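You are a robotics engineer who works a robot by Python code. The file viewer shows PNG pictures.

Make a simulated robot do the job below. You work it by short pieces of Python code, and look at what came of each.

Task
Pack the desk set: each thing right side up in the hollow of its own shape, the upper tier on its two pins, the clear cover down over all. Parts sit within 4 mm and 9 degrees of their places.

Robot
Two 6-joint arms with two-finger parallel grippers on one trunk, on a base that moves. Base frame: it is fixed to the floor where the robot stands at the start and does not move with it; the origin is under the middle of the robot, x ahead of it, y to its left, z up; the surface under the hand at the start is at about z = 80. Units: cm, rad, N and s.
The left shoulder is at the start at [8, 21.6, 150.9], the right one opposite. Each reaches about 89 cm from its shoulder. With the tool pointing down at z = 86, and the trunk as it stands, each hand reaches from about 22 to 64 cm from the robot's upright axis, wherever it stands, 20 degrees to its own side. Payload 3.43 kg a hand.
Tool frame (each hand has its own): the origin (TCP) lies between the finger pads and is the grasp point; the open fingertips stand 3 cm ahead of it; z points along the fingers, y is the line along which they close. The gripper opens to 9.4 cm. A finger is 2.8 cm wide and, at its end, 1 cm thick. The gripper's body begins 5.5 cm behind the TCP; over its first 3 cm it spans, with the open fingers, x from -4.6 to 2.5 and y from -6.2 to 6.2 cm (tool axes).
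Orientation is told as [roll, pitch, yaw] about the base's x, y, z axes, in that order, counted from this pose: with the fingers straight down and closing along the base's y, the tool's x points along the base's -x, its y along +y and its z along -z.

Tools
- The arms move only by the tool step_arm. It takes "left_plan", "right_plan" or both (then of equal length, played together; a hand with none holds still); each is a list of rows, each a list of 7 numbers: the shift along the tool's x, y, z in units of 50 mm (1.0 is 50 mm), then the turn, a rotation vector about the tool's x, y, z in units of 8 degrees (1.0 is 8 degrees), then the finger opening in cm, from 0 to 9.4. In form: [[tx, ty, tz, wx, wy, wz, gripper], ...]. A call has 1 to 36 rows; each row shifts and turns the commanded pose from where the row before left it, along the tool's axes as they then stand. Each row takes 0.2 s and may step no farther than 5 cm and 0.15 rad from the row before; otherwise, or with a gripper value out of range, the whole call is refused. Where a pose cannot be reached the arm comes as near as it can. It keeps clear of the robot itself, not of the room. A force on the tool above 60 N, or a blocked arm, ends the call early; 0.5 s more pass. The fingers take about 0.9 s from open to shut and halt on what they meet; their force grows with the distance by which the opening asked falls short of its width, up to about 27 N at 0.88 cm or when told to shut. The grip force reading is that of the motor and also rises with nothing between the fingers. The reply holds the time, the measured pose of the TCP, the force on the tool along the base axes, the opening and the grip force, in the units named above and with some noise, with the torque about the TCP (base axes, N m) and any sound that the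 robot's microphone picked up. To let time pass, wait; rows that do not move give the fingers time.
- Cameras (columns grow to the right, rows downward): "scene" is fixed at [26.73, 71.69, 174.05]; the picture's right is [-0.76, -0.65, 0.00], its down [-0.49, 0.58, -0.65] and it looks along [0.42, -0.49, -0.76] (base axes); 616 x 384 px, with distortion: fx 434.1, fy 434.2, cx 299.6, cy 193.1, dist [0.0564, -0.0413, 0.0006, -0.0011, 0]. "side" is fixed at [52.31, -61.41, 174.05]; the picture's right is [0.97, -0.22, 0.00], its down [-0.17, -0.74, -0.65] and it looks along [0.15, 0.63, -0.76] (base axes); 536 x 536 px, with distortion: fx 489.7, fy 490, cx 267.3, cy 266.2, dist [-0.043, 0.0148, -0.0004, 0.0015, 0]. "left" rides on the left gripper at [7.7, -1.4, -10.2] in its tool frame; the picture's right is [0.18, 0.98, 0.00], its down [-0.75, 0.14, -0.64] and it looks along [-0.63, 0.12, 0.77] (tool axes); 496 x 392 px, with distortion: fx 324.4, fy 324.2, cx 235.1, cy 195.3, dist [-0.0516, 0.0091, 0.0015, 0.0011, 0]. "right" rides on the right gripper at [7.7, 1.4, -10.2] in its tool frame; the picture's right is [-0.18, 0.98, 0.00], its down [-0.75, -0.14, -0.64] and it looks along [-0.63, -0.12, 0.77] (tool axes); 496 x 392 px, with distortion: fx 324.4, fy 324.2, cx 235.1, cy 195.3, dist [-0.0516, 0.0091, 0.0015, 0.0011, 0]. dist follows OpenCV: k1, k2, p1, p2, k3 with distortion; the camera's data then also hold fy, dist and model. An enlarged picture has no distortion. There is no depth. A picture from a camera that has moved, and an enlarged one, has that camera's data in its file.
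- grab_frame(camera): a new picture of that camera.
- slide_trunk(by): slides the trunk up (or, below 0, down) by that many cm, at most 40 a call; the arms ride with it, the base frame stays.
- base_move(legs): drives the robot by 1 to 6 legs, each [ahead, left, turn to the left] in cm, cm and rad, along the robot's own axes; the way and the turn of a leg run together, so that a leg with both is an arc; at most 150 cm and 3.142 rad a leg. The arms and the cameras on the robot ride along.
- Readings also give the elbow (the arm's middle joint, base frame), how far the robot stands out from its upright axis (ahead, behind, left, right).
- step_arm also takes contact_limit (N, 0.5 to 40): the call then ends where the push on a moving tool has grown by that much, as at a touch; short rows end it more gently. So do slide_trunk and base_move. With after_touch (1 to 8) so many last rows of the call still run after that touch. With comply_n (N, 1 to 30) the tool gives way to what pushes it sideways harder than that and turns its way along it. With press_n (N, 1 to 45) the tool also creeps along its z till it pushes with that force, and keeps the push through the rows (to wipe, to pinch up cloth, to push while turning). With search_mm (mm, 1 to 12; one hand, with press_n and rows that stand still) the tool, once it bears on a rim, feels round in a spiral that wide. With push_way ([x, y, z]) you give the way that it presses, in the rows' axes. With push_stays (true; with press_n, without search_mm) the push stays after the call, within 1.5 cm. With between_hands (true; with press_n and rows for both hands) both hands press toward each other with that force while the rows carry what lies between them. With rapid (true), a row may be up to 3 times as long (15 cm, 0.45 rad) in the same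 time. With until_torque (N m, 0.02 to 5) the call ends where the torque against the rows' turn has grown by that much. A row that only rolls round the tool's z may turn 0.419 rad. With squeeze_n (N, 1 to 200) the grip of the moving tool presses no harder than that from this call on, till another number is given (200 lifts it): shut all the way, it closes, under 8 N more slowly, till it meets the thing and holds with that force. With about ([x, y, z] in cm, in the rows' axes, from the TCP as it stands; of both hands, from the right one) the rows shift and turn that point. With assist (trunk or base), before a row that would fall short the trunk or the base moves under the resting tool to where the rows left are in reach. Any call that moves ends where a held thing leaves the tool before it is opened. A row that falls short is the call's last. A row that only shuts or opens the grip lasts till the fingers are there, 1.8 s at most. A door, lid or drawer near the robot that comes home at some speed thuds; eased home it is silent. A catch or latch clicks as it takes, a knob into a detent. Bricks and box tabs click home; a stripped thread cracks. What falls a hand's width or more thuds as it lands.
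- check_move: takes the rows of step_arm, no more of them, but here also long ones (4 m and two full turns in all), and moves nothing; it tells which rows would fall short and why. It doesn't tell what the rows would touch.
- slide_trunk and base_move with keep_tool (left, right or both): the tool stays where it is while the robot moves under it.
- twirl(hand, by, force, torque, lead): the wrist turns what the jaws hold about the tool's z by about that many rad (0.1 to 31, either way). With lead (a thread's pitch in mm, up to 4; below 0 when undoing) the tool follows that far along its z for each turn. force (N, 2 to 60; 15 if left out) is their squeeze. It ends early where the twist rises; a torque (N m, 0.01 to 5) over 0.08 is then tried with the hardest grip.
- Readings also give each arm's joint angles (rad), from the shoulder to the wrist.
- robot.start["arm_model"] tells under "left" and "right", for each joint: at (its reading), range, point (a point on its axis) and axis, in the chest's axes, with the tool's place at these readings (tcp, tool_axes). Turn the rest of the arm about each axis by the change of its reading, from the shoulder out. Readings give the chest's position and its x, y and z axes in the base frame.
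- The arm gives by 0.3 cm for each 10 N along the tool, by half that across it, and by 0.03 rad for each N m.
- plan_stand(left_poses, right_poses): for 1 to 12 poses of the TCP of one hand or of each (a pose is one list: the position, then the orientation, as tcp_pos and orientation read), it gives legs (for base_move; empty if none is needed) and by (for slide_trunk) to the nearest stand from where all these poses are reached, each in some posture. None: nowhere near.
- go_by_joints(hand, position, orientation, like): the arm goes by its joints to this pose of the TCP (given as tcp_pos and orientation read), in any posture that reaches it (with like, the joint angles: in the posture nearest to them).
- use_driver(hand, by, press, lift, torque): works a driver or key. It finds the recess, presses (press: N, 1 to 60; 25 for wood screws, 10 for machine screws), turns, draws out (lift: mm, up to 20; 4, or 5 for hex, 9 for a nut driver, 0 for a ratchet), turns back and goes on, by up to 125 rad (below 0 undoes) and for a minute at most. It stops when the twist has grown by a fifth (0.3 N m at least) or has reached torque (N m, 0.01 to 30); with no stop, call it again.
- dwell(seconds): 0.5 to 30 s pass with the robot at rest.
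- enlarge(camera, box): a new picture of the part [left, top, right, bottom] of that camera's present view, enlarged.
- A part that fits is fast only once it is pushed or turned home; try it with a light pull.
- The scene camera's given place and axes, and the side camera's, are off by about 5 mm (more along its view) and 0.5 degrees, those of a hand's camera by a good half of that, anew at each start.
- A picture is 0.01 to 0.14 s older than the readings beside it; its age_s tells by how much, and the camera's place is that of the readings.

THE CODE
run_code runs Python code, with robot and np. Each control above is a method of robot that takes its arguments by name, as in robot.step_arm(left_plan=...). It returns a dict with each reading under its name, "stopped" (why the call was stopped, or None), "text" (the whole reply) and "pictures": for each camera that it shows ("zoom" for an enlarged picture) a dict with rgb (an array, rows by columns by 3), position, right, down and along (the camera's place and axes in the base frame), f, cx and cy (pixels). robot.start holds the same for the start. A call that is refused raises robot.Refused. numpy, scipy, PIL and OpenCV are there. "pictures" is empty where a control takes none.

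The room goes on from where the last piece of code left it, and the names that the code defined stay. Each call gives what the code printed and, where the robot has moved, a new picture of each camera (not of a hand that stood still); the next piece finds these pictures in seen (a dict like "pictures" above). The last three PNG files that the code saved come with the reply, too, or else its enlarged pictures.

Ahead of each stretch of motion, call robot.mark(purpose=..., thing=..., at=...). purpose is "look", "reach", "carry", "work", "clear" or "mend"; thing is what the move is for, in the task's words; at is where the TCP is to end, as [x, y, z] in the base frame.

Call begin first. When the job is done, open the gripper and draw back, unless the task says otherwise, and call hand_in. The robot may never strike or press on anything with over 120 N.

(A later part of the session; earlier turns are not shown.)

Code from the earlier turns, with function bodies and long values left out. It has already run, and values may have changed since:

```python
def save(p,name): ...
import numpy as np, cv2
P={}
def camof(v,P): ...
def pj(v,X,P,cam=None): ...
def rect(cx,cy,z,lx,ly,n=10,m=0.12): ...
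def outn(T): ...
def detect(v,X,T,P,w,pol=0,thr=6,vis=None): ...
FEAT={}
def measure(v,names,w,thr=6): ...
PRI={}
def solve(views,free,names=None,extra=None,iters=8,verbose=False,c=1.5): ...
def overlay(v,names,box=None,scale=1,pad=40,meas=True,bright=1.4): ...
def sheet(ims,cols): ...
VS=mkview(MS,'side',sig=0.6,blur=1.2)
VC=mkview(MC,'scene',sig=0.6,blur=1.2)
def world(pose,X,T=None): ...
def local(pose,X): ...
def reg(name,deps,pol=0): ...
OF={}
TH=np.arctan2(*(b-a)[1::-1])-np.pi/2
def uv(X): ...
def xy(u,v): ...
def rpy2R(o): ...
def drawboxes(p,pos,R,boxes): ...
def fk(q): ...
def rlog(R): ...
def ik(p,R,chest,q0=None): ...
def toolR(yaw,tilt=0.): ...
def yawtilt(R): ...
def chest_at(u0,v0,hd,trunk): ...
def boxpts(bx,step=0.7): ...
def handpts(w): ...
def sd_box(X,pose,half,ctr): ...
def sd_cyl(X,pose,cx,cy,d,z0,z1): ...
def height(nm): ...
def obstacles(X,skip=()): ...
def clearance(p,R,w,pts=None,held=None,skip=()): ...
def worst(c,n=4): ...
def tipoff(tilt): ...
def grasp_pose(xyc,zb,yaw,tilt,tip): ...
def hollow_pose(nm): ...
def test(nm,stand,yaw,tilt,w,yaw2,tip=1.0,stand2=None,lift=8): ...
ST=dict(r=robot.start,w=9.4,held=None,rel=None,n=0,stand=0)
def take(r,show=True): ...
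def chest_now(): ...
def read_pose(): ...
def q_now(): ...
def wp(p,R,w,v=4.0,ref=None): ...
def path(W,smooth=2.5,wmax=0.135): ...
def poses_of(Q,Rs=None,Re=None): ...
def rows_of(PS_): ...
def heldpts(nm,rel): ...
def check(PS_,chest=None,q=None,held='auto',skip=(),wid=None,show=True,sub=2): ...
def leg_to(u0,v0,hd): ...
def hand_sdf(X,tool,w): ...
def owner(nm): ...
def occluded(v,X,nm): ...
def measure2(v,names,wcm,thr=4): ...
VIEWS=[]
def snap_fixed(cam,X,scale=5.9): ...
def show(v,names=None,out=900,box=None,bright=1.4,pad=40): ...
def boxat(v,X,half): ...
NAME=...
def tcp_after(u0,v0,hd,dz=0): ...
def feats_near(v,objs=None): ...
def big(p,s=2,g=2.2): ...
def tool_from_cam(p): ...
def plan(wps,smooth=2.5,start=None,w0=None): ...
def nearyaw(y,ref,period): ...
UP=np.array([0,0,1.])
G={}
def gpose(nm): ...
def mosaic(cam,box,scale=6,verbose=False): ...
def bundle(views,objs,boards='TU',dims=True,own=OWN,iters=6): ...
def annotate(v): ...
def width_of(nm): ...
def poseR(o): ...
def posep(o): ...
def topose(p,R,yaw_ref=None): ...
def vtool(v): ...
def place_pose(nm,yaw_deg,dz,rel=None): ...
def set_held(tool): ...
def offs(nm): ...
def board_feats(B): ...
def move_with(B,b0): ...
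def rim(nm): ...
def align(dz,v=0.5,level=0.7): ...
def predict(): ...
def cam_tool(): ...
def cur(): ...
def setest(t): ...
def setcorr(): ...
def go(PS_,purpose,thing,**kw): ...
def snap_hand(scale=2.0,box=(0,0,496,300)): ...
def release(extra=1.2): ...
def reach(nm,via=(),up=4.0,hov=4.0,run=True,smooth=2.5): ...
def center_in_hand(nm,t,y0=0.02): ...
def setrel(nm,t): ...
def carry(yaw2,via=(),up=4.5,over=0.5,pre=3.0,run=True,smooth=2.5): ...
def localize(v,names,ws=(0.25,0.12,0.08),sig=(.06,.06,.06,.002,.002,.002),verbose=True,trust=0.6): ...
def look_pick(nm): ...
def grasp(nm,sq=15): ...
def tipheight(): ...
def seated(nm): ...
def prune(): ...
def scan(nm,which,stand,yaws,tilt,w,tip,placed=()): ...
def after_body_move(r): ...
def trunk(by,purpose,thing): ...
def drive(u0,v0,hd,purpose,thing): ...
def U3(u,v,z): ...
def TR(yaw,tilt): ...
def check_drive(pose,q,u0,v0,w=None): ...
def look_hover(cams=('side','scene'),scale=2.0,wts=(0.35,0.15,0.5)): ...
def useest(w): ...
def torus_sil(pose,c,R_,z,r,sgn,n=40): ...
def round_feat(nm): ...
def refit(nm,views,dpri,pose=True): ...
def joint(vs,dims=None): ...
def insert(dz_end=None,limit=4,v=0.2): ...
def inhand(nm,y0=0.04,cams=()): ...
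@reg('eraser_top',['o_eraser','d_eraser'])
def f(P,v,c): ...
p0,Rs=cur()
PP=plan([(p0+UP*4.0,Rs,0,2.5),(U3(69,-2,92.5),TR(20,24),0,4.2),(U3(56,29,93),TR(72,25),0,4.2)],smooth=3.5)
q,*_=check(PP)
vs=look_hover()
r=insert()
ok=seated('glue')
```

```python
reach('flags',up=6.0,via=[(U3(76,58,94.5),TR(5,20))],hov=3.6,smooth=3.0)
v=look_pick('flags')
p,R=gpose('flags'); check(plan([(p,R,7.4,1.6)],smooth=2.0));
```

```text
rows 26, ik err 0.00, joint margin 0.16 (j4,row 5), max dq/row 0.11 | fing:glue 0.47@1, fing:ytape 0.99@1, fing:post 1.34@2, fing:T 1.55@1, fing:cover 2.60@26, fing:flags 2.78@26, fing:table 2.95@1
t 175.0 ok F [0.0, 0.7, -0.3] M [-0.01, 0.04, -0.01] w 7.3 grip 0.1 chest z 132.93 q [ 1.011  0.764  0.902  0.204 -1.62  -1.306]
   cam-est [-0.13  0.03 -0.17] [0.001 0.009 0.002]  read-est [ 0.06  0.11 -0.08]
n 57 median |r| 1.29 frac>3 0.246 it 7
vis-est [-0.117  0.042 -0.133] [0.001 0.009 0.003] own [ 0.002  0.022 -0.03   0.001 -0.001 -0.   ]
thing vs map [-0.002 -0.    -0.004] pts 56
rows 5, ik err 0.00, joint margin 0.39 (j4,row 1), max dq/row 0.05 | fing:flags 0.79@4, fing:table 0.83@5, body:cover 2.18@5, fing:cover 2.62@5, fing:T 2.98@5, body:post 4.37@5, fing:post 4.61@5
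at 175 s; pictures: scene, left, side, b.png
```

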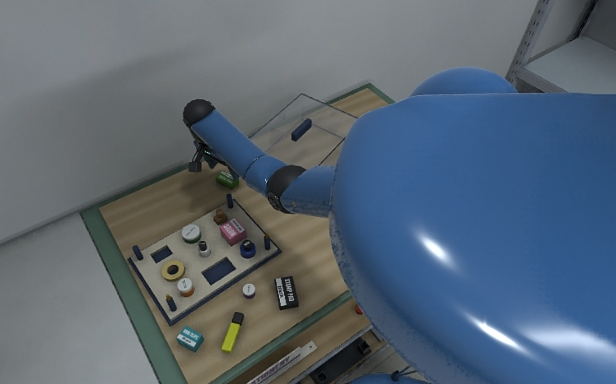

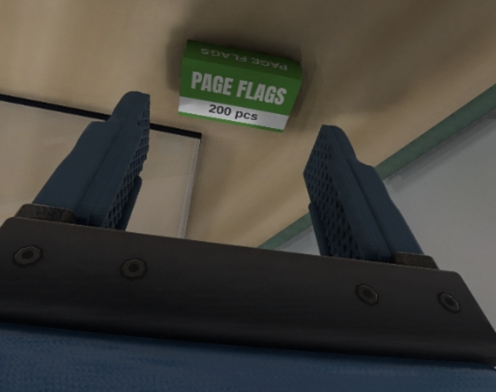

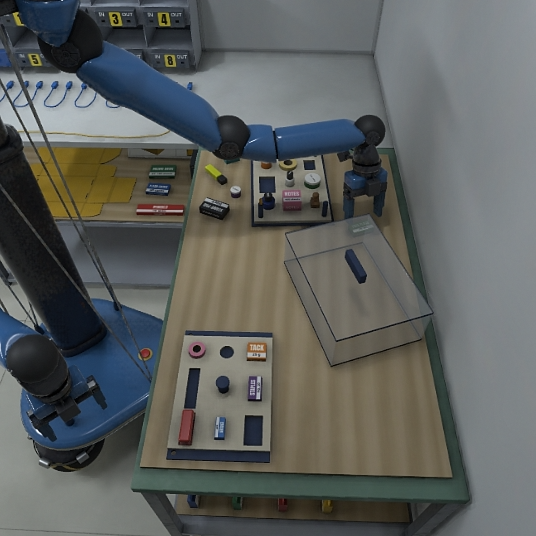

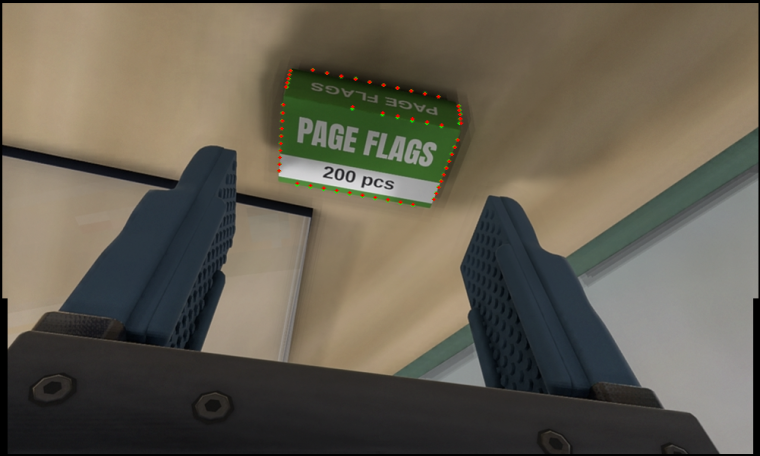

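```python
print({n:P['d_'+n] for n in ('flags','pad','clips','hl')})
def outer_top(nm):
    @reg(nm+'_top',['o_'+nm,'d_'+nm])
    def f(P,v,c):
        D=P['d_'+nm]; X,T=world(P['o_'+nm],*rect(0,0,D[2],D[0],D[1],10)); return X,T,((c-X)*outn(T)).sum(1)<0
    for u in [VS,VC]+VIEWS: u['meas'].pop(nm+'_top',None)
for n in ('flags','pad','clips'): outer_top(n)
nm='flags'; P['d_flags'][:]=(5.78,3.38,1.78); PRI['d_flags']=(P['d_flags'].copy(),np.full(3,.008))
for w in (0.1,0.06,0.05):
    measure2(v,OF[nm],w); measure(VC,OF[nm],3,thr=4); measure(VS,OF[nm],3,thr=3)
    sd=solve([v,VC,VS],{'o_flags':[0,1,2],'d_flags':None,v['own']:None},names=OF[nm],verbose=True)
t=vtool(v); print(P['o_flags'],P['d_flags'],t[0]-cur()[0],P[v['own']]); setest(t)
save(sheet([overlay(u,OF[nm],scale=-600,pad=15,bright=1.8) for u in (v,VC)],2),'a.png')
```

```text
{'flags': array([5.771, 3.37 , 1.775]), 'pad': array([6.966, 4.374, 2.157]), 'clips': array([4.384, 3.186, 2.752]), 'hl': array([8.778, 2.168, 1.789, 0.42 ])}
n 150 median |r| 0.25 frac>3 0.007 it 7
n 150 median |r| 0.25 frac>3 0.007 it 2
n 150 median |r| 0.25 frac>3 0.007 it 0
[96.496 21.026  0.126 80.911  0.     0.   ] [5.769 3.384 1.782] [ 0.004  0.001 -0.001] [ 0.007  0.029 -0.029 -0.    -0.    -0.001]
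at 175 s; pictures: a.png
```

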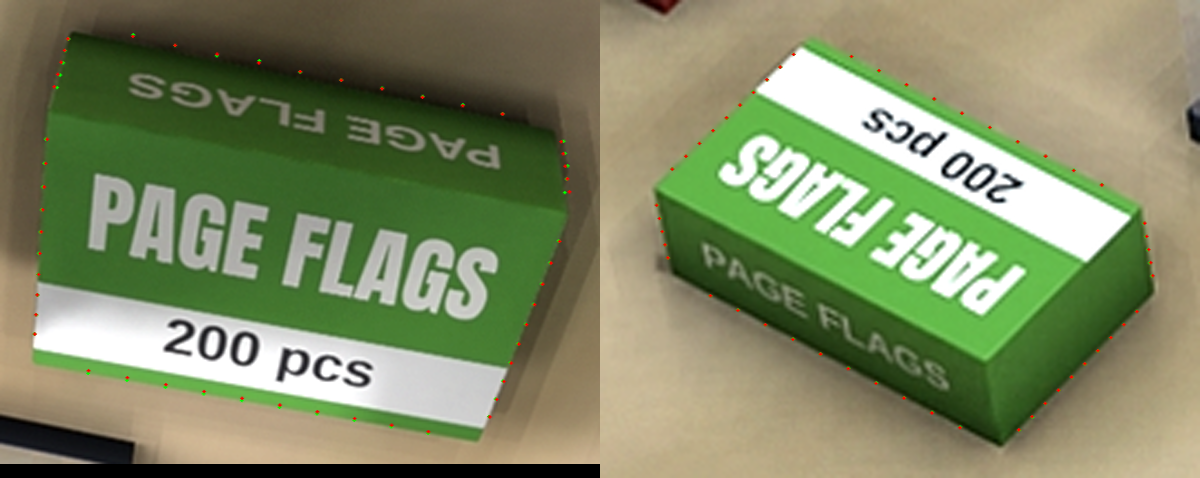

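```python
grasp('flags'); vg=inhand('flags',cams=('scene',))
PP=carry(0.3,up=5.5,via=[(U3(77,47,93.5),TR(-45,18)),(U3(61,38,93.8),TR(-25,26)),(U3(60,10,92),TR(-10,18))],pre=3.5,run=False,smooth=3.0)
print(robot.check_move(left_plan=rows_of(PP))['text'])
```

```text
rows 5, ik err 0.00, joint margin 0.39 (j4,row 1), max dq/row 0.05 | fing:flags 0.79@3, fing:table 0.83@5, body:cover 2.18@5, fing:cover 2.61@5, fing:T 2.99@5, body:post 4.37@5, fing:post 4.62@5
t 177.5 ok F [-0.1, 0.4, 0.3] M [-0.02, -0.02, 0.0] w 5.75 grip 13.1 chest z 132.93 q [ 1.014  0.775  0.777  0.204 -1.497 -1.34 ]
   cam-est [0.01 0.19 0.13] [ 0.    -0.002 -0.004]  read-est [0.08 0.37 0.17]
   expected width 5.77
n 48 median |r| 0.24 frac>3 0.083 it 7
vis-est [0.014 0.125 0.012] [ 0.001 -0.002 -0.002]
moved [0.099 0.039 0.   ] dims [5.767 3.386 1.784] was [5.769 3.384 1.782] sd [0.029 0.02  0.003]
rel [0.26  0.067 4.106] yaw rel 0.0027
rows 27, ik err 0.00, joint margin 0.10 (j4,row 8), max dq/row 0.23 | held:table 0.15@1, held:U 0.50@27, fing:table 0.99@1, fing:U 1.34@27, held:post 1.95@7, fing:staples 2.22@27, body:cover 2.37@1
every row is in reach
at 178 s; pictures: scene, left, side, a.png
```

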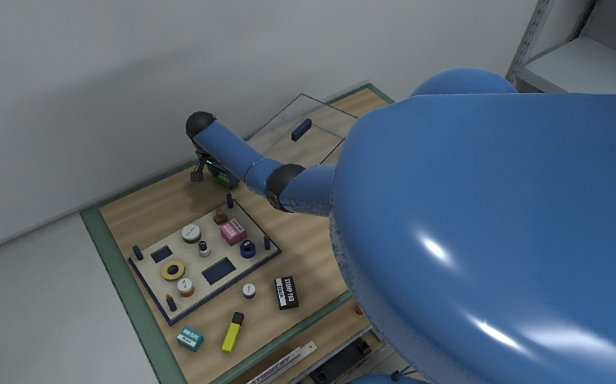

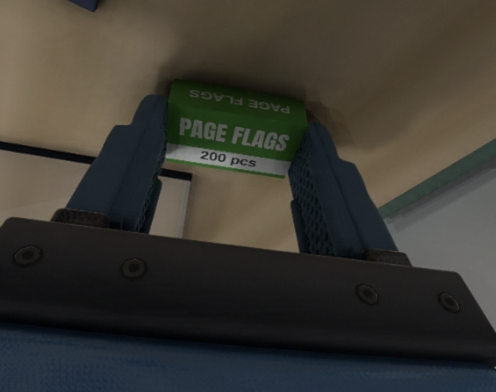

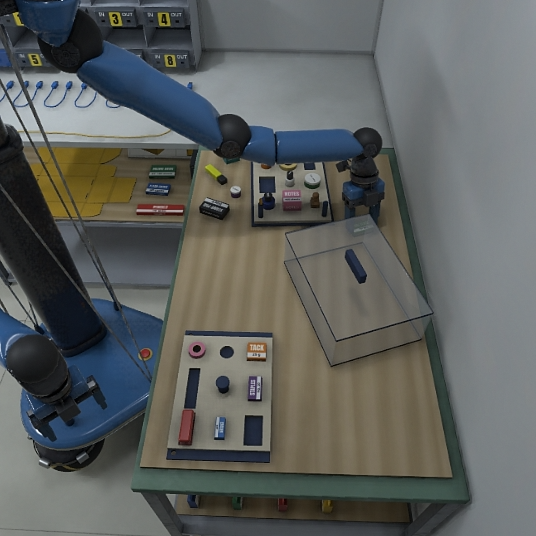

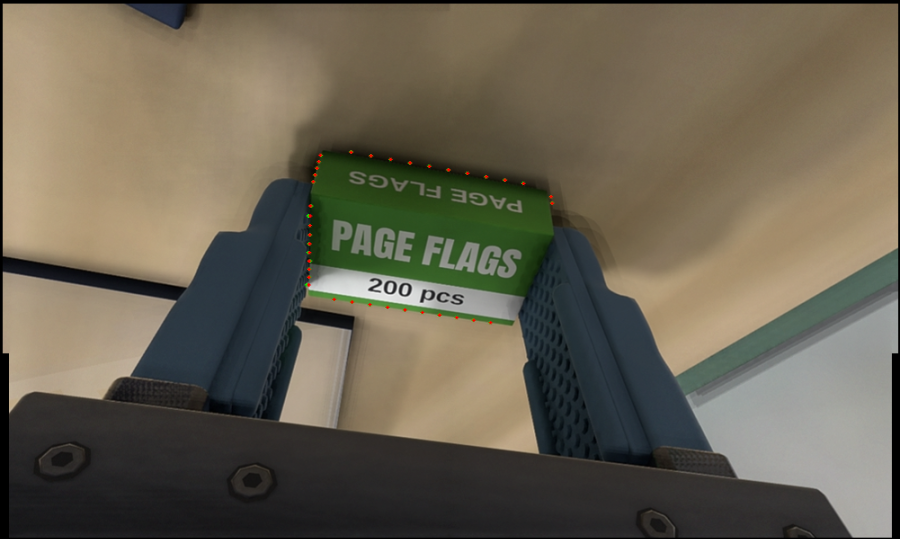

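```python
PP=carry(0.3,up=5.5,via=[(U3(77,47,93.5),TR(-45,18)),(U3(61,38,93.8),TR(-25,26)),(U3(60,10,92),TR(-10,18))],pre=3.5,over=0.55,smooth=3.0)
vs=look_hover(cams=('side',)); joint(vs)
```

```text
rows 27, ik err 0.00, joint margin 0.10 (j4,row 8), max dq/row 0.23 | held:table 0.15@1, held:U 0.55@27, fing:table 0.99@1, fing:U 1.39@27, held:post 1.95@7, fing:staples 2.23@27, body:cover 2.37@1
t 183.4 ok F [-0.2, -0.9, 0.3] M [0.0, -0.02, -0.01] w 5.74 grip 12.8 chest z 132.93 q [-0.164  0.785  0.806 -0.182 -1.487  1.045]
   cam-est [ 0.02 -0.08  0.05] [-0.003  0.001 -0.002]  read-est [ 0.12  0.02 -0.04]
board moved [-0.005  0.011  0.   ] vis-est [ 0.041 -0.067 -0.011] [-0.004 -0.002 -0.002] own [ 0.018 -0.072  0.048  0.003  0.     0.   ] pts [63, 80]
by grasp   [ 0.072 -0.082  1.331] -0.0021093711988440234 [-0.003  0.003]
hand cam   [ 0.106 -0.077  1.307] -0.0019134400696749765 [0.005 0.001]
all cams   [ 0.112 -0.076  1.3  ] -0.0009437656416650952 [ 0.005 -0.001] [39, 0]
rel [0.24  0.071 4.13 ] yaw rel 0.0033
agree True used [ 0.097 -0.078  1.312] -0.0014971787508795131 [0.002 0.001]
n 179 median |r| 0.14 frac>3 0.05 it 7
tool shift [ 0.005 -0.003 -0.001] own [ 0.012 -0.058  0.053  0.002  0.    -0.   ] dims [5.772 3.376 1.784] sd [0.027 0.008 0.005 0.032 0.004 0.005]
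rel [0.213 0.073 4.16 ] yaw rel 0.0048
joint [ 0.13  -0.076  1.286] -4.171936485253269e-05 [ 0.004 -0.   ]
at 183 s; pictures: scene, left, side, b.png, c.png, a.png
```

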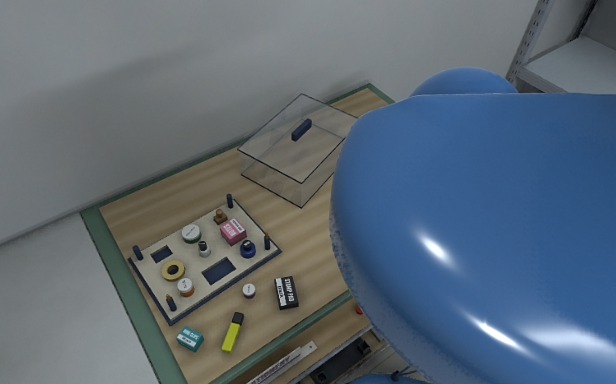

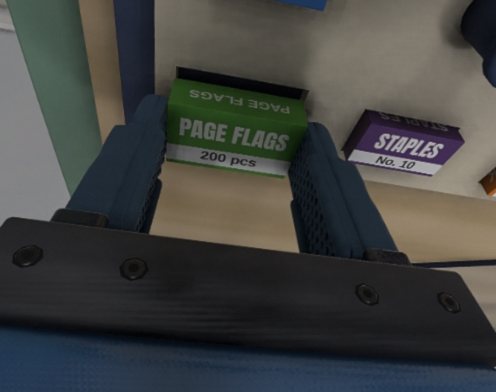

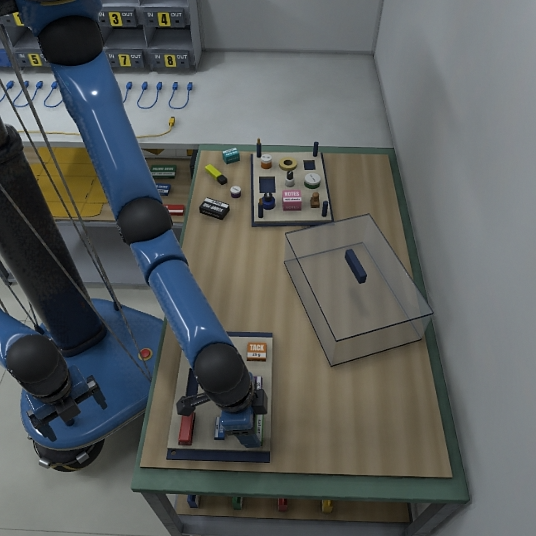

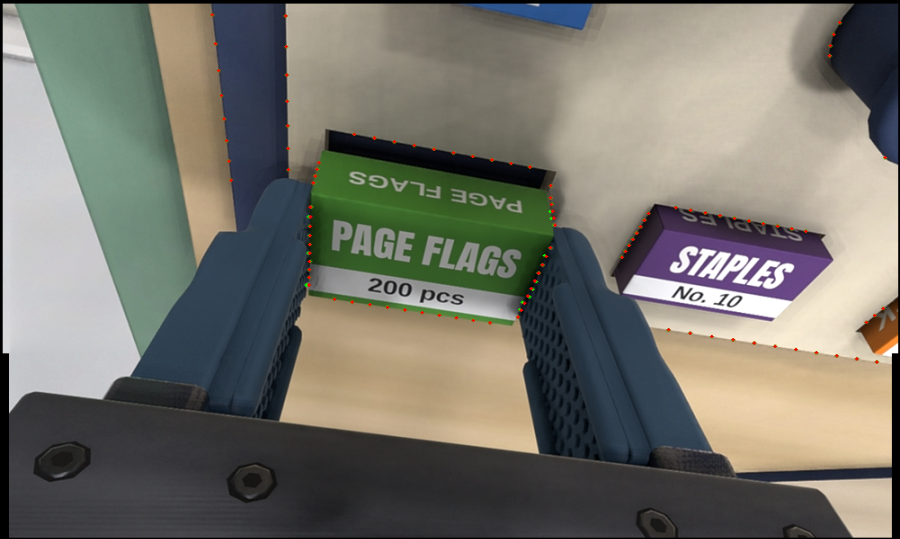

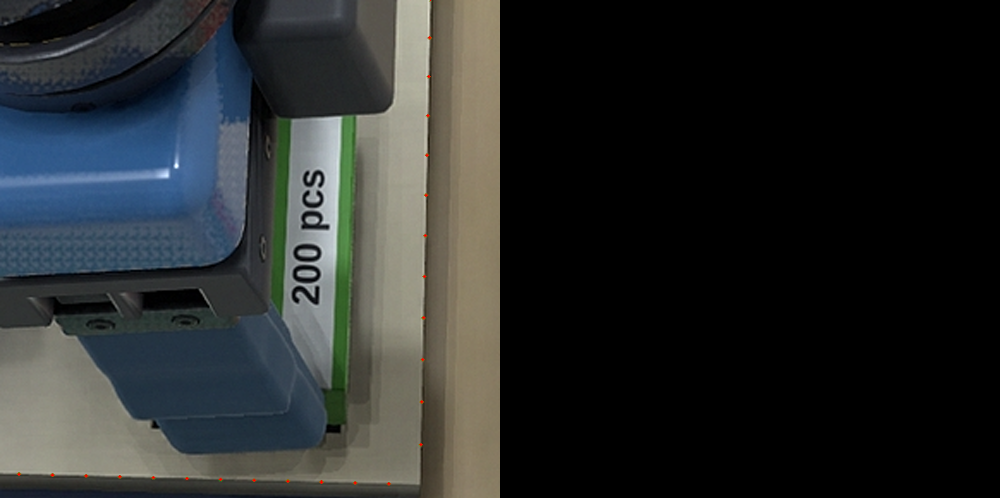

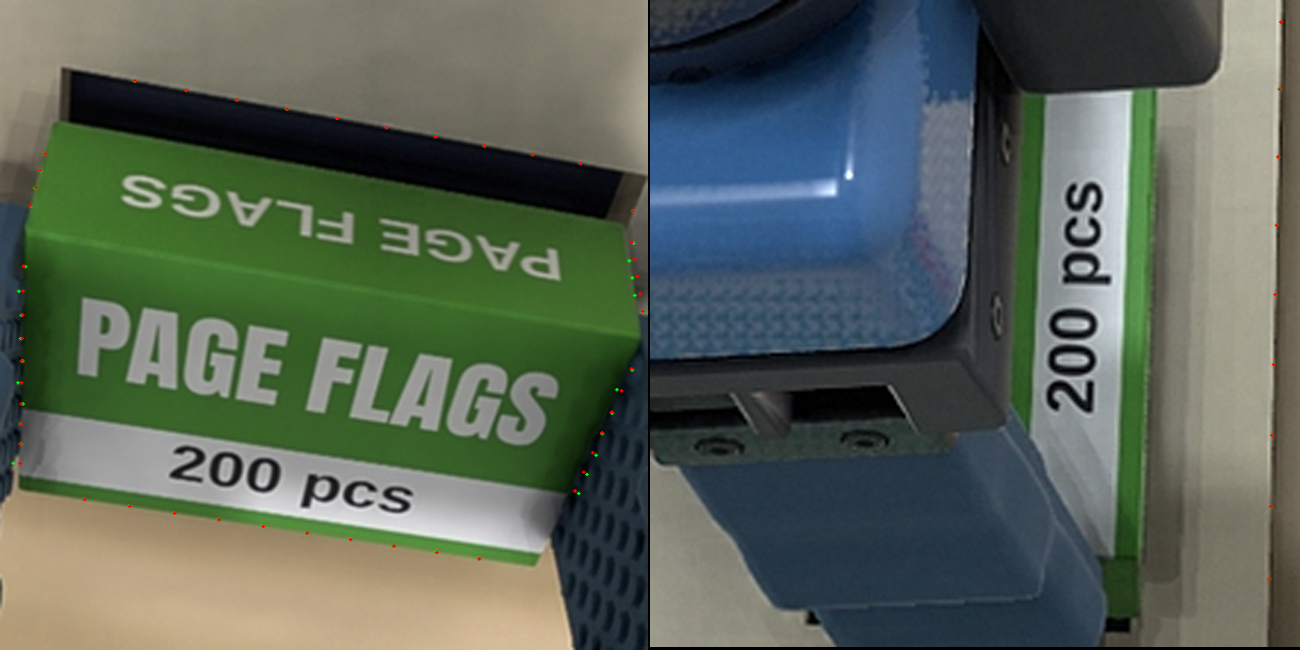

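```python
v,u=vs; nm='flags'; k='o_flags'
save(sheet([overlay(x,OF[nm],scale=-700,pad=25,bright=1.7,meas=False) for x in vs],2),'b.png')
X,T,vis=FEAT['flags_bot'](P,v,camof(v,P)[1]); print(vis.sum(),occluded(v,X[vis],'flags_bot'))
PRI[k]=(P[k].copy(),np.array([.3,.3,.03,.3,.005,.005]))
for w in (0.2,0.12,0.07):
    measure2(v,['flags_bot'],w); measure2(v,['flags_ver','flags_top'],min(w,0.06))
    X,T,vis=FEAT['flags_bot'](P,u,camof(u,P)[1]); Y=local(P[k],X); a=local(P['U'],X)
    far=(a[:,0]>7.9)&(a[:,1]<-7.5); u['meas']['flags_bot']=detect(u,X,T,P,3,0,4,far)
    sd=solve(vs,{k:None,v['own']:None},names=OF[nm]+board_feats('U'),verbose=True); print(*offs(nm),[len(v['meas'][f][0]) for f in OF[nm]],len(u['meas']['flags_bot'][0]))
PRI.pop(k)
X=hollow_pose(nm)[0]; save(sheet([show(x,out=700,box=boxat(x,X+UP*1.8,4),bright=1.7) for x in vs],2),'a.png')
```

```text
10 [False False False False False False False False False False]
n 182 median |r| 0.15 frac>3 0.027 it 7
[ 0.153 -0.073  1.265] 0.001604374747050663 [ 0.004 -0.002] [25, 0, 7] 7
n 184 median |r| 0.15 frac>3 0.038 it 7
[ 0.158 -0.078  1.26 ] 9.781851749091075e-05 [ 0.004 -0.001] [25, 0, 9] 7
n 186 median |r| 0.14 frac>3 0.027 it 7
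[ 0.164 -0.084  1.255] -0.0017728034900303946 [0.005 0.001] [27, 0, 9] 7
at 183 s; pictures: b.png, a.png
```

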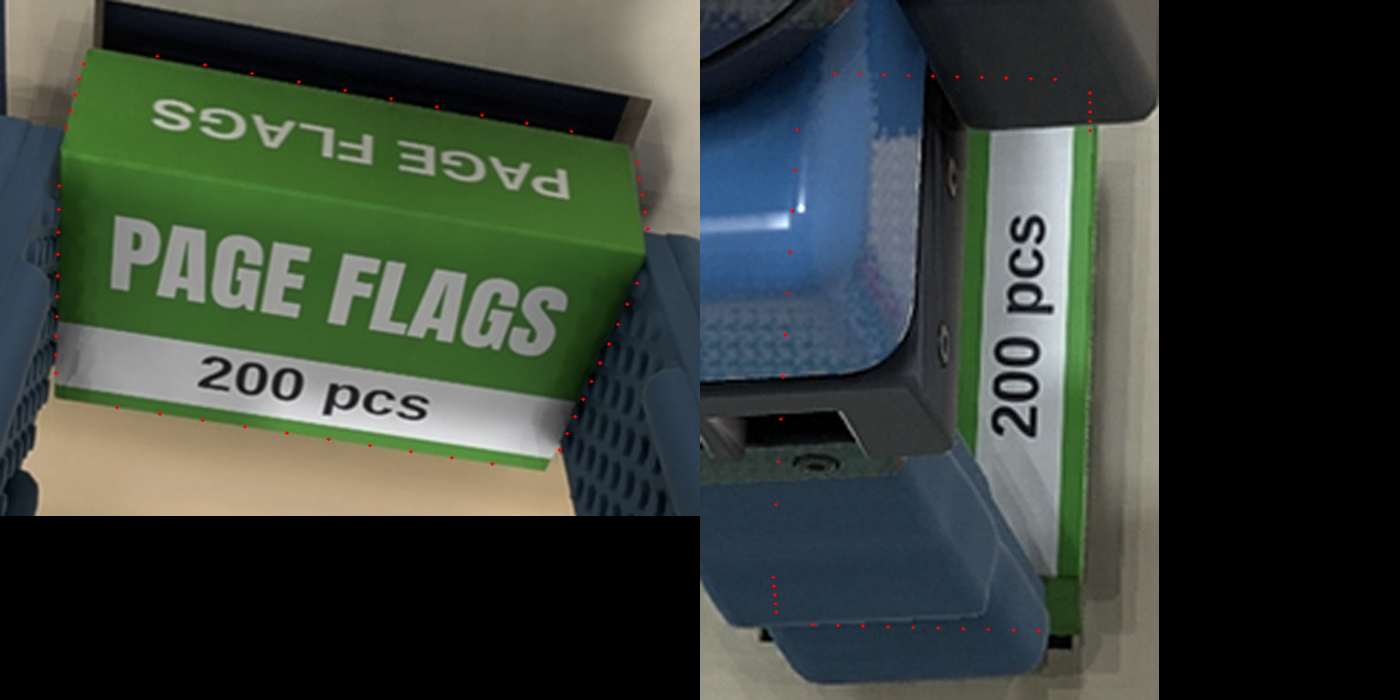

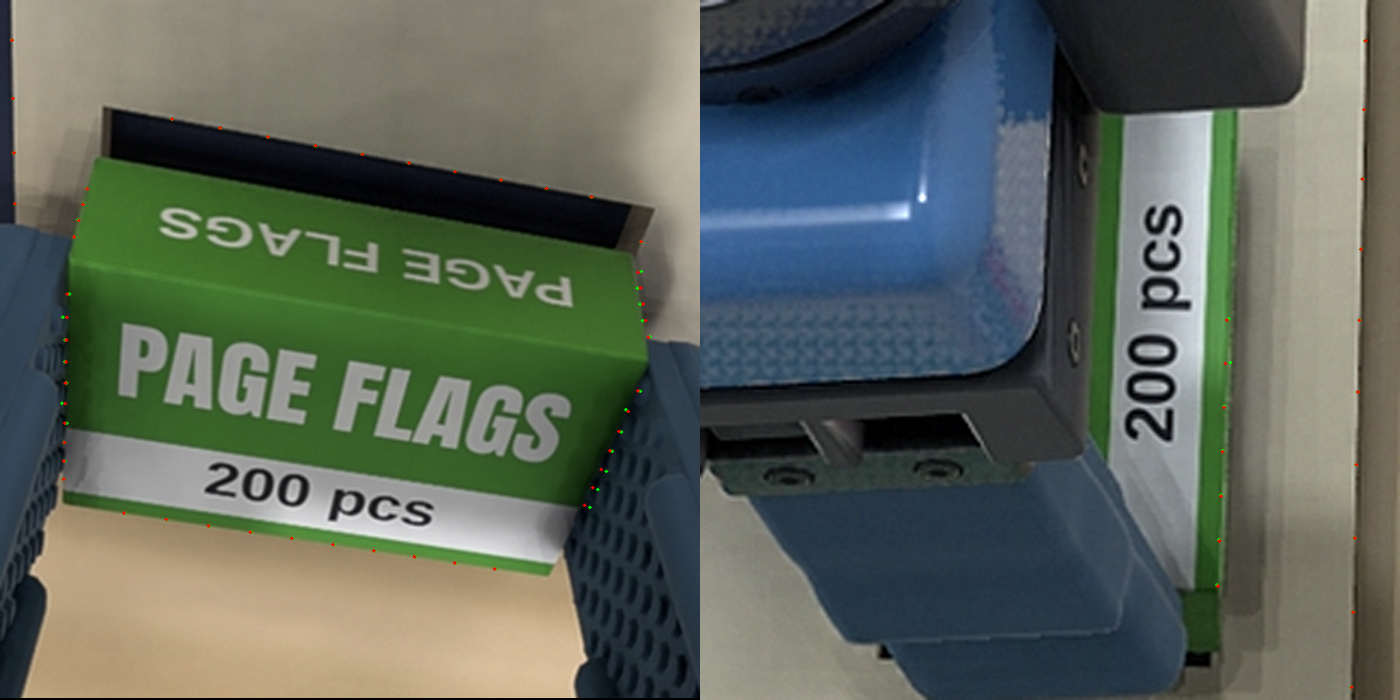

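```python
def bordermask(rgb):
    z=(rgb.max(2)==0).astype(np.uint8); n,lab=cv2.connectedComponents(z); ids=set(np.r_[lab[0],lab[-1],lab[:,0],lab[:,-1]])-{0}
    m=np.isin(lab,list(ids)); m[25:-25,25:-25]=False
    return cv2.dilate(m.astype(np.uint8),np.ones((21,21),np.uint8))>0
_sh=snap_hand
def snap_hand(scale=2.0,box=(0,0,496,300)):
    v=_sh(scale,box); v['mask']=bordermask(v['rgb']); return v
v['mask']=bordermask(v['rgb'])
PRI[k]=(P[k].copy(),np.array([.3,.3,.03,.3,.005,.005])); P[k][:2]+=0.04*xy(1,0); P[k][3]-=0.03
for w in (0.1,0.07,0.06):
    measure2(v,['flags_bot']+board_feats('U'),w); measure2(v,['flags_ver','flags_top'],min(w,0.06))
    X,T,vis=FEAT['flags_bot'](P,u,camof(u,P)[1]); a=local(P['U'],X)
    far=(a[:,0]>7.9)&(a[:,1]<-7.5); u['meas']['flags_bot']=detect(u,X,T,P,2.5,0,4,far)
    sd=solve(vs,{k:None,v['own']:None},names=OF[nm]+board_feats('U'),verbose=True); print(*offs(nm),[len(v['meas'][f][0]) for f in OF[nm]],len(u['meas']['flags_bot'][0]))
PRI.pop(k); t=vtool(v); setest(t); setrel(nm,t)
X=hollow_pose(nm)[0]; Xc=world(P['U'],np.array([[8.2,-11,0.5]]))[0]
pc=world(P['U'],np.array([[6.4+1.785,-8.5-2.99,0]]))[0]; pb=[world(P[k],np.array([[sx*2.89,sy*1.69,0]]))[0] for sx in (1,-1) for sy in (1,-1)]
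bx=boxat(u,Xc,1.6); im=show(u,out=700,box=bx,bright=1.7); sc=700/max(bx[2]-bx[0],bx[3]-bx[1])
for q in [pc]+pb: w_=((pj(u,q,P)-bx[:2]+.5)*sc-.5); cv2.drawMarker(im,(int(w_[0]),int(w_[1])),(0,255,255),0,12,1)
save(sheet([show(v,out=700,box=boxat(v,X+UP*1.8,4),bright=1.7),im],2),'a.png')
```

```text
n 201 median |r| 0.14 frac>3 0.035 it 5
[ 0.209 -0.095  1.213] -0.0006405672003912954 [0.006 0.001] [30, 10, 10] 7
n 200 median |r| 0.13 frac>3 0.02 it 2
[ 0.21  -0.095  1.212] 0.0002789061530745762 [ 0.006 -0.   ] [30, 10, 9] 7
n 200 median |r| 0.14 frac>3 0.02 it 1
[ 0.21  -0.095  1.211] 0.0003639337952896504 [ 0.006 -0.   ] [30, 10, 9] 7
rel [0.15  0.055 4.25 ] yaw rel 0.0052
at 183 s; pictures: a.png
```

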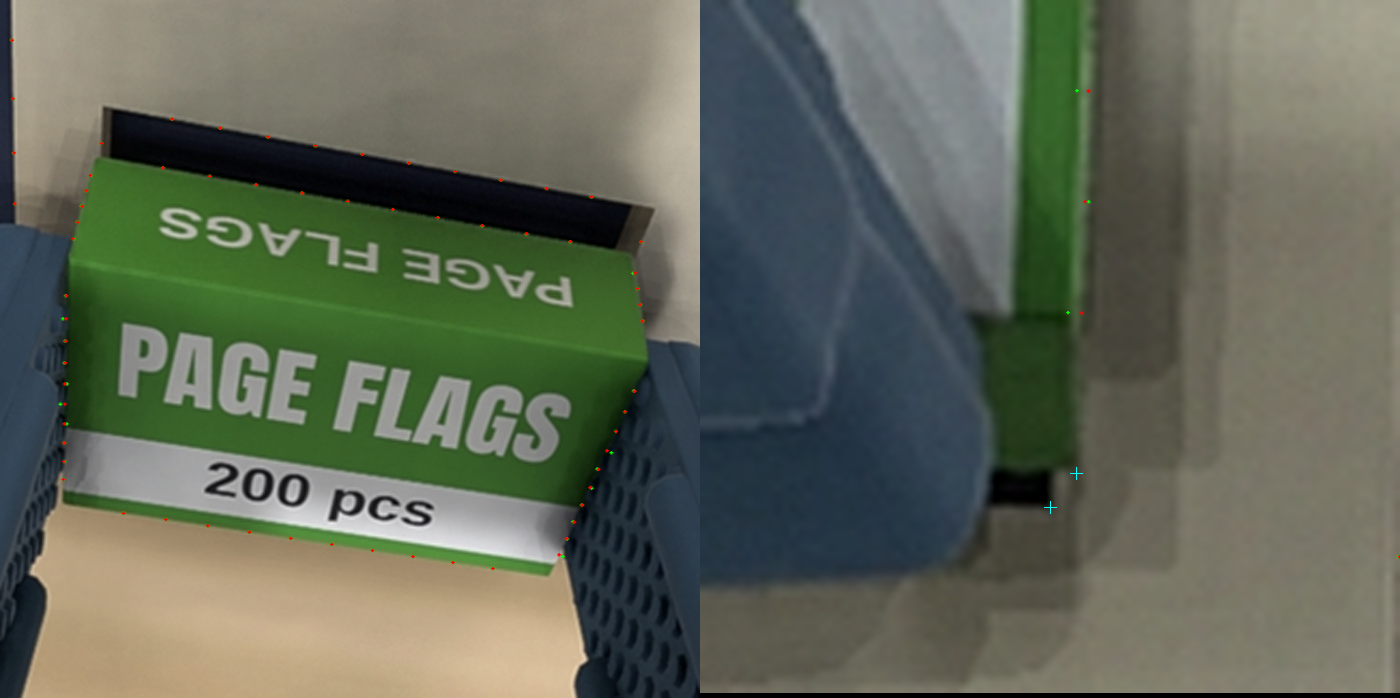

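```python
r=insert(); ok=seated('flags'); print(ok)
SM=(5.45,33.79,-50.05,-18); SH=(5.45,33.79,-50.05,-6)
scan('pad','pick',SH,(-23,),0,6.1,1.0); scan('pad','pick',SH,(67,-113),0,8.6,1.0)
scan('pad','place',SH,(-86.4,93.6),0,5.6,1.0); scan('pad','place',SH,(3.6,),0,8.2,1.0)
scan('clips','pick',SH,(27.3,),0,4.9,1.1); scan('clips','pick',SH,(117.3,-62.7),0,6.1,1.1)
scan('clips','place',SH,(93.6,),0,4.4,1.1); scan('clips','place',SH,(3.6,),0,5.5,1.1)
scan('hl','pick',SH,(-49.5,130.5),0,3.9,0.85); scan('hl','place',SH,(-89.7,),0,3.4,0.85)
scan('rings','pick',SH,(0,-30),0,4.6,0.9); scan('rings','place',SH,(0,-30,-60),0,4.1,0.9)
```

```text
t 185.3 ok F [-0.5, -1.1, -0.1] M [-0.01, 0.0, -0.04] w 5.74 grip 12.5 chest z 132.93 q [-0.168  0.784  0.773 -0.183 -1.454  1.054]
   cam-est [-0.13 -0.04  0.07] [ 0.002  0.004 -0.001]  read-est [0.13 0.07 0.09]
   now off [-0.   -0.    0.02] yaw 0.0000 tilt [ 0.003 -0.   ] over rim -0.77
by grasp [-0.    -0.05   0.078] 0.0001 [ 0.005 -0.001]
hand cam [-0.009 -0.058  0.085] -0.0031 [0.01  0.004]
True
pad    pick   -23 [ 1.28 -0.33  1.89 -0.   -1.56 -0.81] e 0.00 m 0.44@4 lift 0.22@4 | fing:rings 2.50, fing:hl 5.94, body:rings 7.55
pad    pick    67 [ 1.28 -0.33  1.89 -0.   -1.56  0.76] e 0.00 m 0.44@4 lift 0.22@4 | fing:rings 5.84, fing:post 6.48, fing:ink 7.20
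pad    pick  -113 [ 1.28 -0.33  1.89 -0.   -1.56 -2.38] e 0.00 m 0.44@4 lift 0.22@4 | fing:rings 5.84, fing:post 6.48, fing:ink 7.20
pad    place  -86 [ 1.37  0.14  1.43 -0.   -1.57 -2.01] e 0.00 m 0.43@4 lift 0.21@4 | fing:fluid 0.77, fing:rings 3.50, body:fluid 4.50
pad    place   93 [ 1.37  0.14  1.43 -0.   -1.58  1.13] e 0.00 m 0.43@4 lift 0.21@4 | fing:fluid 0.77, fing:rings 3.50, body:fluid 4.50
pad    place    3 [ 1.37  0.14  1.43 -0.   -1.57 -0.44] e 0.00 m 0.43@4 lift 0.21@4 | fing:ink 1.01, fing:glue 1.29, fing:notes 2.61
clips  pick    27 [ 1.8   0.14  1.43 -0.   -1.56 -0.45] e 0.00 m 0.07@0 lift 0.07@0 | body:post 4.17, fing:hl 4.89, fing:post 5.40
clips  pick   117 [ 1.8   0.14  1.43 -0.   -1.56  1.12] e 0.00 m 0.07@0 lift 0.07@0 | fing:hl 2.50, body:post 2.65, fing:post 3.16
clips  pick   -62 [ 1.8   0.14  1.43 -0.   -1.56 -2.02] e 0.00 m 0.07@0 lift 0.07@0 | fing:hl 2.50, body:post 2.65, fing:post 3.16
clips  place   93 [ 1.41  0.76  0.43 -0.   -1.19  1.09] e 0.00 m 0.40@2 lift 0.45@0 | fing:ytape 0.56, fing:post 2.35, body:post 4.32
clips  place    3 [ 1.41  0.76  0.43 -0.   -1.19 -0.48] e 0.00 m 0.39@2 lift 0.45@0 | fing:post -0.01, fing:pins 2.02, fing:ytape 3.14
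hl     pick   -49 [ 1.74 -0.11  1.7  -0.   -1.59 -1.73] e 0.00 m 0.13@0 lift 0.13@0 | fing:clips 2.65, body:clips 6.64, fing:rings 7.37
hl     pick   130 [ 1.74 -0.11  1.7  -0.   -1.59  1.41] e 0.00 m 0.13@0 lift 0.13@0 | fing:clips 2.65, body:clips 6.64, fing:rings 7.37
hl     place  -89 [-0.22  0.41  1.04  0.   -1.45 -0.47] e 0.00 m 0.56@4 lift 0.32@4 | fing:knob 1.81, fing:stapler 3.92, body:knob 5.51
rings  pick     0 [ 1.42 -0.11  1.7  -0.   -1.59 -0.54] e 0.00 m 0.42@4 lift 0.20@4 | fing:hl 1.95, fing:pad 2.14, fing:ink 6.12
rings  pick   -30 [ 1.42 -0.11  1.7  -0.   -1.59 -1.07] e 0.00 m 0.42@4 lift 0.20@4 | fing:pad 2.25, fing:hl 3.52, body:post 7.12
rings  place    0 [-0.01  0.29  1.23  0.   -1.52  0.88] e 0.00 m 0.49@4 lift 0.27@4 | fing:tack 3.05, fing:knob 3.56, fing:ptape 3.59
rings  place  -30 [-0.01  0.29  1.23  0.   -1.52  0.36] e 0.00 m 0.49@4 lift 0.27@4 | fing:tack 1.59, fing:ptape 2.35, fing:knob 3.34
rings  place  -60 [-0.01  0.29  1.23  0.   -1.52 -0.16] e 0.00 m 0.49@4 lift 0.27@4 | fing:tack 0.92, fing:ptape 0.96, fing:knob 4.58
at 185 s; pictures: scene, left, side, a.png
```

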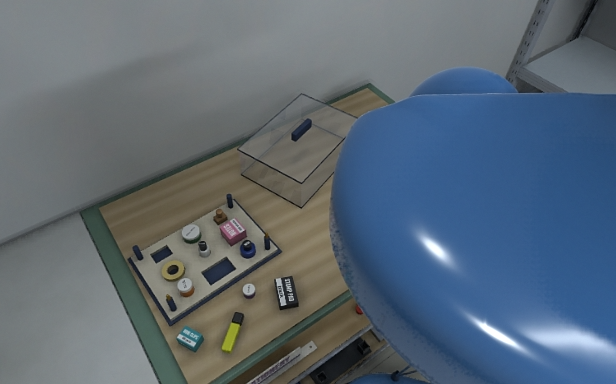

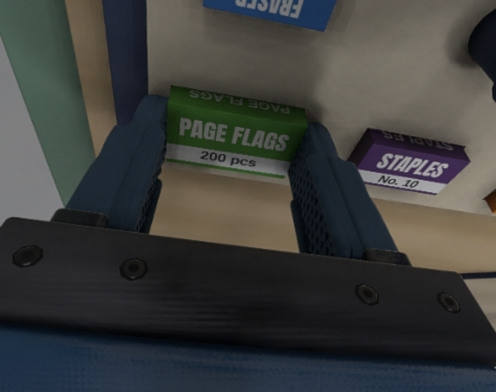

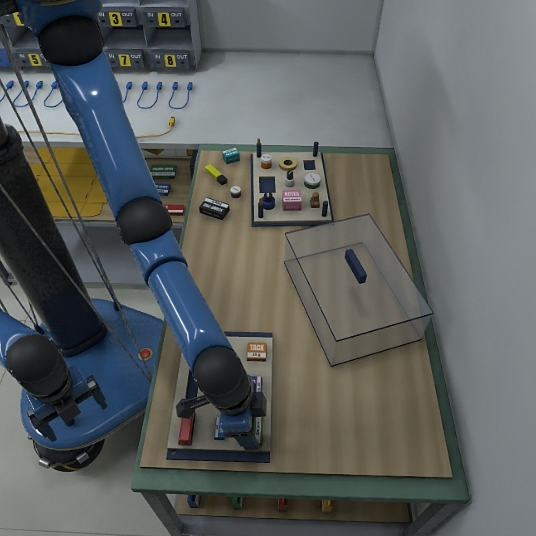

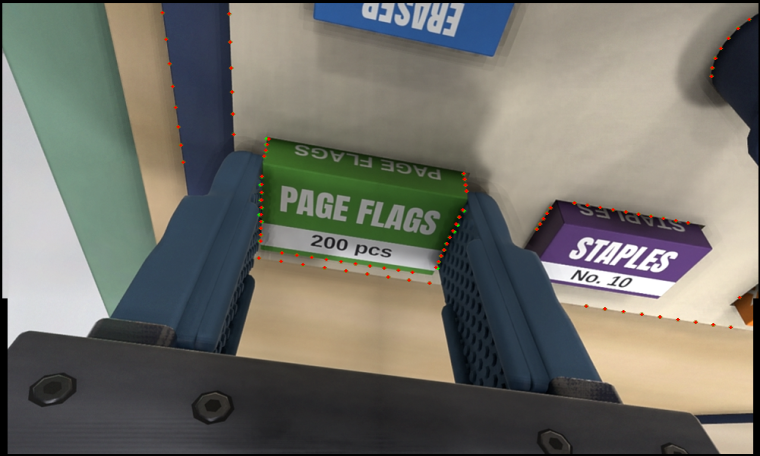

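```python
release(1.15)
trunk(10,'clear',NAME['flags'])
G['pad']=dict(yaw=67,tilt=0,tip=1.0,w=8.6)
reach('pad',up=0,via=[(U3(55,25,93),TR(42,4))],hov=3.6,smooth=3.0)
v=look_pick('pad')
```

```text
t 186.0 ok F [-0.6, 0.7, 0.5] M [0.0, 0.01, 0.01] w 6.91 grip 0.0 chest z 132.93 q [-0.168  0.787  0.768 -0.183 -1.45   1.054]
   cam-est [-0.12 -0.03 -0.01] [-0.     0.002 -0.001]  read-est [0.14 0.09 0.  ]
t 187.8 ok stand [ 5.45 33.37] -50.04 chest z 142.68 w 6.91 F [-0.6, -0.3, 0.5]
   cam-est [-0.   -0.15 -0.08]
rows 18, ik err 0.00, joint margin 0.11 (j4,row 9), max dq/row 0.21 | fing:pad 2.58@18, fing:table 4.60@18, fing:post 5.64@16, fing:T 6.18@18, fing:rings 6.34@18, fing:knob 6.63@5, fing:ink 7.53@18
t 190.9 ok F [0.9, -0.5, -1.0] M [0.01, 0.04, -0.01] w 8.53 grip 0.0 chest z 142.68 q [ 0.639 -0.274  2.131 -0.038 -1.836  1.145]
  > left hand out of reach, approached as far as the arm can: row 13 (row 13: the arm would meet the robot's body; short by 2.7 cm and 0.052 rad)
   cam-est [ -0.33 -15.51   3.25] [ 0.027 -0.032 -0.253]  read-est [ -0.34 -15.37   3.34]
   (estimate reset to the readings)
n 51 median |r| 0.43 frac>3 0.157 it 5
vis-est [-0.055 -0.055 -0.015] [-0.     0.001 -0.   ] own [ 0.048  0.01  -0.041 -0.001 -0.001 -0.001]
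thing vs map [-0.002 -0.003 -0.   ] pts 17
at 191 s; pictures: scene, right, left, side, b.png
```

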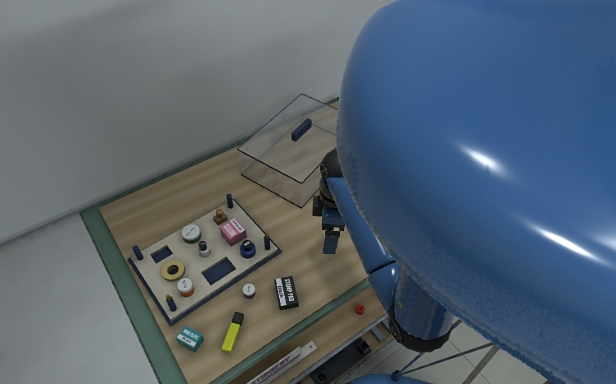

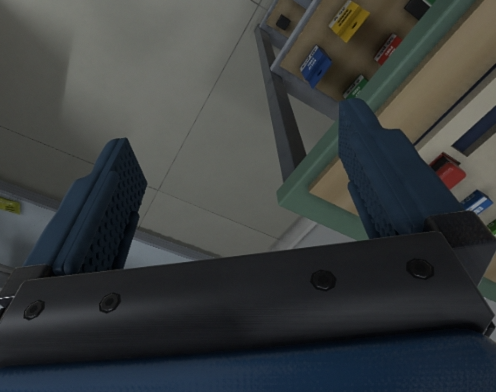

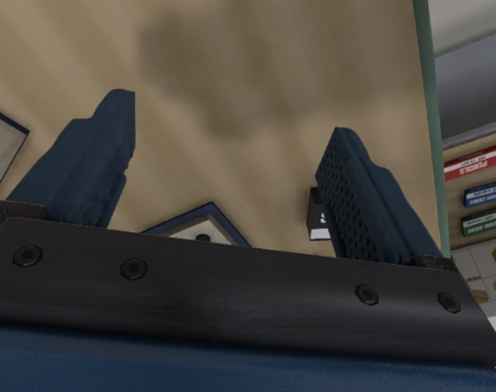

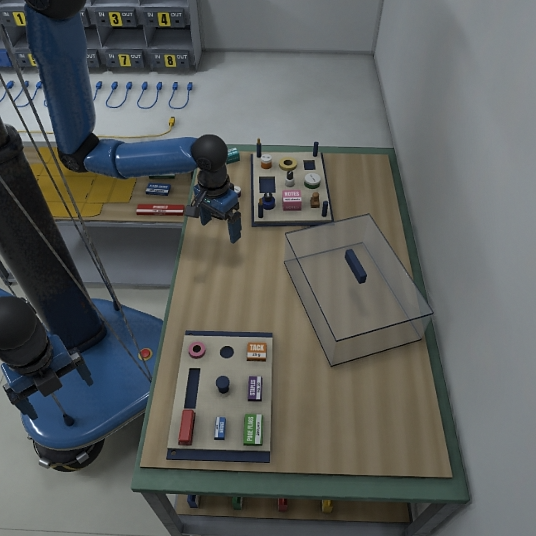

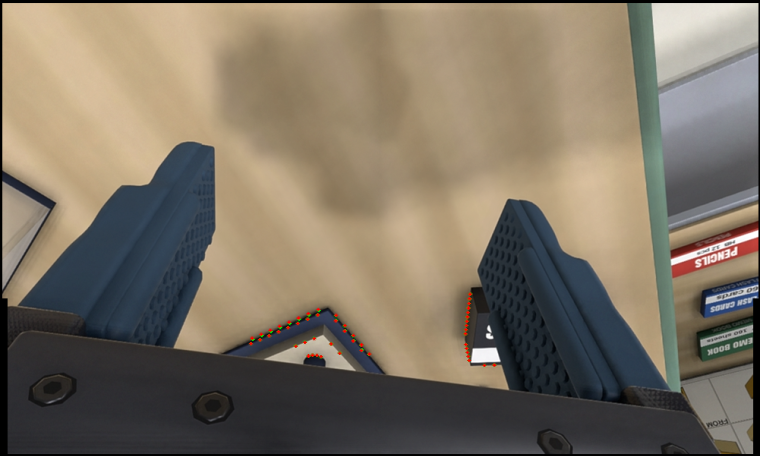

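```python
print(uv(cur()[0]),cur()[0][2],np.degrees(yawtilt(cur()[1])[0]-TH),np.degrees(yawtilt(cur()[1])[1]),ST['r']['chest position'],ST['r']['robot x, y, heading'])
def probe(wps,smooth=2.5,start=None):
    PP=plan(wps,smooth); q,*_=check(PP,show=False); t=robot.check_move(left_plan=rows_of(PP))['text']; print(q.round(2),t[:330].replace('\n',' | ')); return PP
P['o_pad'][2]=P['o_pad'][2]
for yaw,tilt in ((67,0),(67,-10),(-23,0),(-23,-10)):
    G['pad']=dict(yaw=yaw,tilt=tilt,tip=1.0,w=8.6); p,R=gpose('pad'); print(yaw,tilt)
    probe([(U3(55,44,92),TR((yaw+52)/2,0),8.6,4.2),(p+UP*4.5,R,8.6,4.2),(p,R,8.6,2)])
```

```text
[52.262 35.763] 91.79193453781772 52.682131866642 2.320590124098773 [13.78, 30.88, 142.68] [13.82, 30.66, -1.132]
67 0
[ 1.3  -0.33  1.96  0.   -1.63  0.75] left hand would fall short: row 1, 2, 3, 4, 5, 6, 7, 8, 9 (row 1: the arm would meet the robot's body; short by 0.4 cm and 0.0 rad; no clear posture reaches the last pose from here; it does with the base -10.0 cm ahead and 0.0 to the left; it does with the tool turned by [-0.209, 0.157, 0.0] rad about the base axes; with assist 
67 -10
[ 1.4  -0.25  1.89  0.11 -1.78  0.66] left hand would fall short: row 1, 2, 3, 4, 5, 6, 7, 8, 9 (row 1: the arm would meet the robot's body; short by 0.4 cm and 0.0 rad; the last pose is in reach with the trunk moved by -5.0 cm; with assist the robot looks for a place from which the rows are in reach)
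-23 0
[ 1.3  -0.33  1.96  0.   -1.63 -0.82] left hand would fall short: row 2, 3, 4, 5, 6, 7, 8, 9, 10, 11, 12, 13, 14 (row 2: the arm would meet the robot's body; short by 1.1 cm and 0.087 rad; no clear posture reaches the last pose from here; it does with the base -10.0 cm ahead and 0.0 to the left; it does with the tool turned by [-0.209, 0.157, 0.0] rad about the base
-23 -10
[ 1.19 -0.25  1.89 -0.12 -1.77 -0.73] left hand would fall short: row 2, 3, 4, 5, 6, 7, 8, 9, 10, 11, 12, 13, 14 (row 2: the arm would meet the robot's body; short by 1.1 cm and 0.087 rad; no clear posture reaches the last pose from here; it does with the base -10.0 cm ahead and 0.0 to the left; it does with the tool turned by [-0.209, 0.157, 0.052] rad about the ba
at 191 s; pictures: scene, side
```

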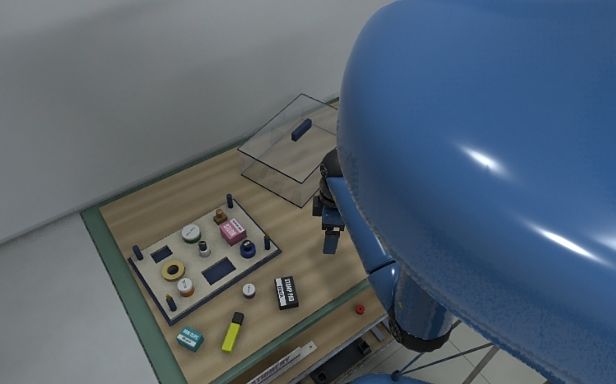

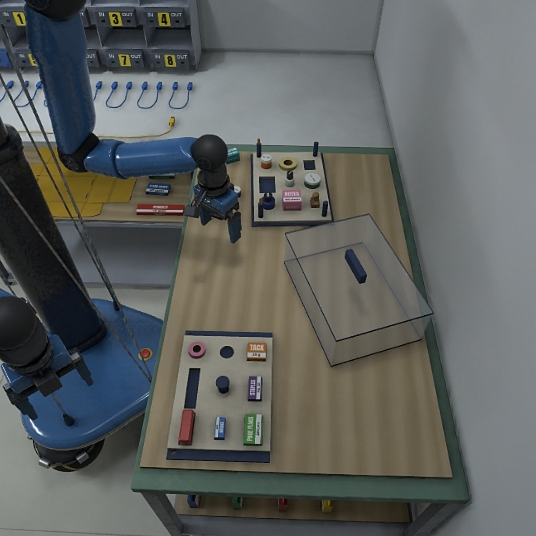

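```python
_go=go
def go(PS_,purpose,thing,**kw):
    t=robot.check_move(left_plan=rows_of(PS_))['text']; assert 'every row is in reach' in t,t
    return _go(PS_,purpose,thing,**kw)
def elbowdist(PS_,chest=None,q=None):
    chest=chest or chest_now(); q=q_now() if q is None else q; out=[]
    for p,R,w in PS_[1:]:
        q,e,m,pts=ik(p,R,chest,q); out.append(np.linalg.norm((pts[2]-chest[0])[:2]))
    return np.round(out,1)
G['clips']=dict(yaw=27.3,tilt=0,tip=1.25,w=4.9)
PP=reach('clips',up=0,via=[(U3(56.5,41,93),TR(46,0)),(U3(55.5,52,92.5),TR(38,0))],hov=3.8,run=False,smooth=2.5)
print(elbowdist(PP)); print(robot.check_move(left_plan=rows_of(PP))['text'])
p,R=gpose('clips'); PP2=PP+plan([(p,R,4.9,2)],start=PP[-1][:2],w0=4.9)[1:]; check(PP2); print(robot.check_move(left_plan=rows_of(PP2))['text'])
SH=(5.45,33.6,-50.05,-8); scan('clips','place',SH,(93.6,),0,4.3,1.25)
```

```text
rows 13, ik err 0.00, joint margin 0.06 (j0,row 13), max dq/row 0.19 | fing:post 1.92@5, fing:clips 2.45@13, fing:table 5.05@13, fing:ink 5.17@6, fing:rings 5.38@9, fing:T 5.41@13, fing:hl 5.71@10
[18.2 19.  20.4 21.  21.5 22.3 23.5 25.  26.7 28.6 30.1 30.7 30.7]
every row is in reach
rows 18, ik err 0.00, joint margin 0.06 (j0,row 13), max dq/row 0.19 | fing:clips 0.86@16, fing:table 1.25@18, fing:post 1.92@5, fing:T 3.31@18, body:post 4.29@18, fing:hl 4.93@18, fing:ink 5.17@6
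every row is in reach
clips  place   93 [ 1.42  0.69  0.64 -0.   -1.33  1.09] e 0.00 m 0.45@0 lift 0.39@4 | fing:ytape 0.71, fing:post 2.35, body:post 4.46
at 191 s; pictures: scene, side
```

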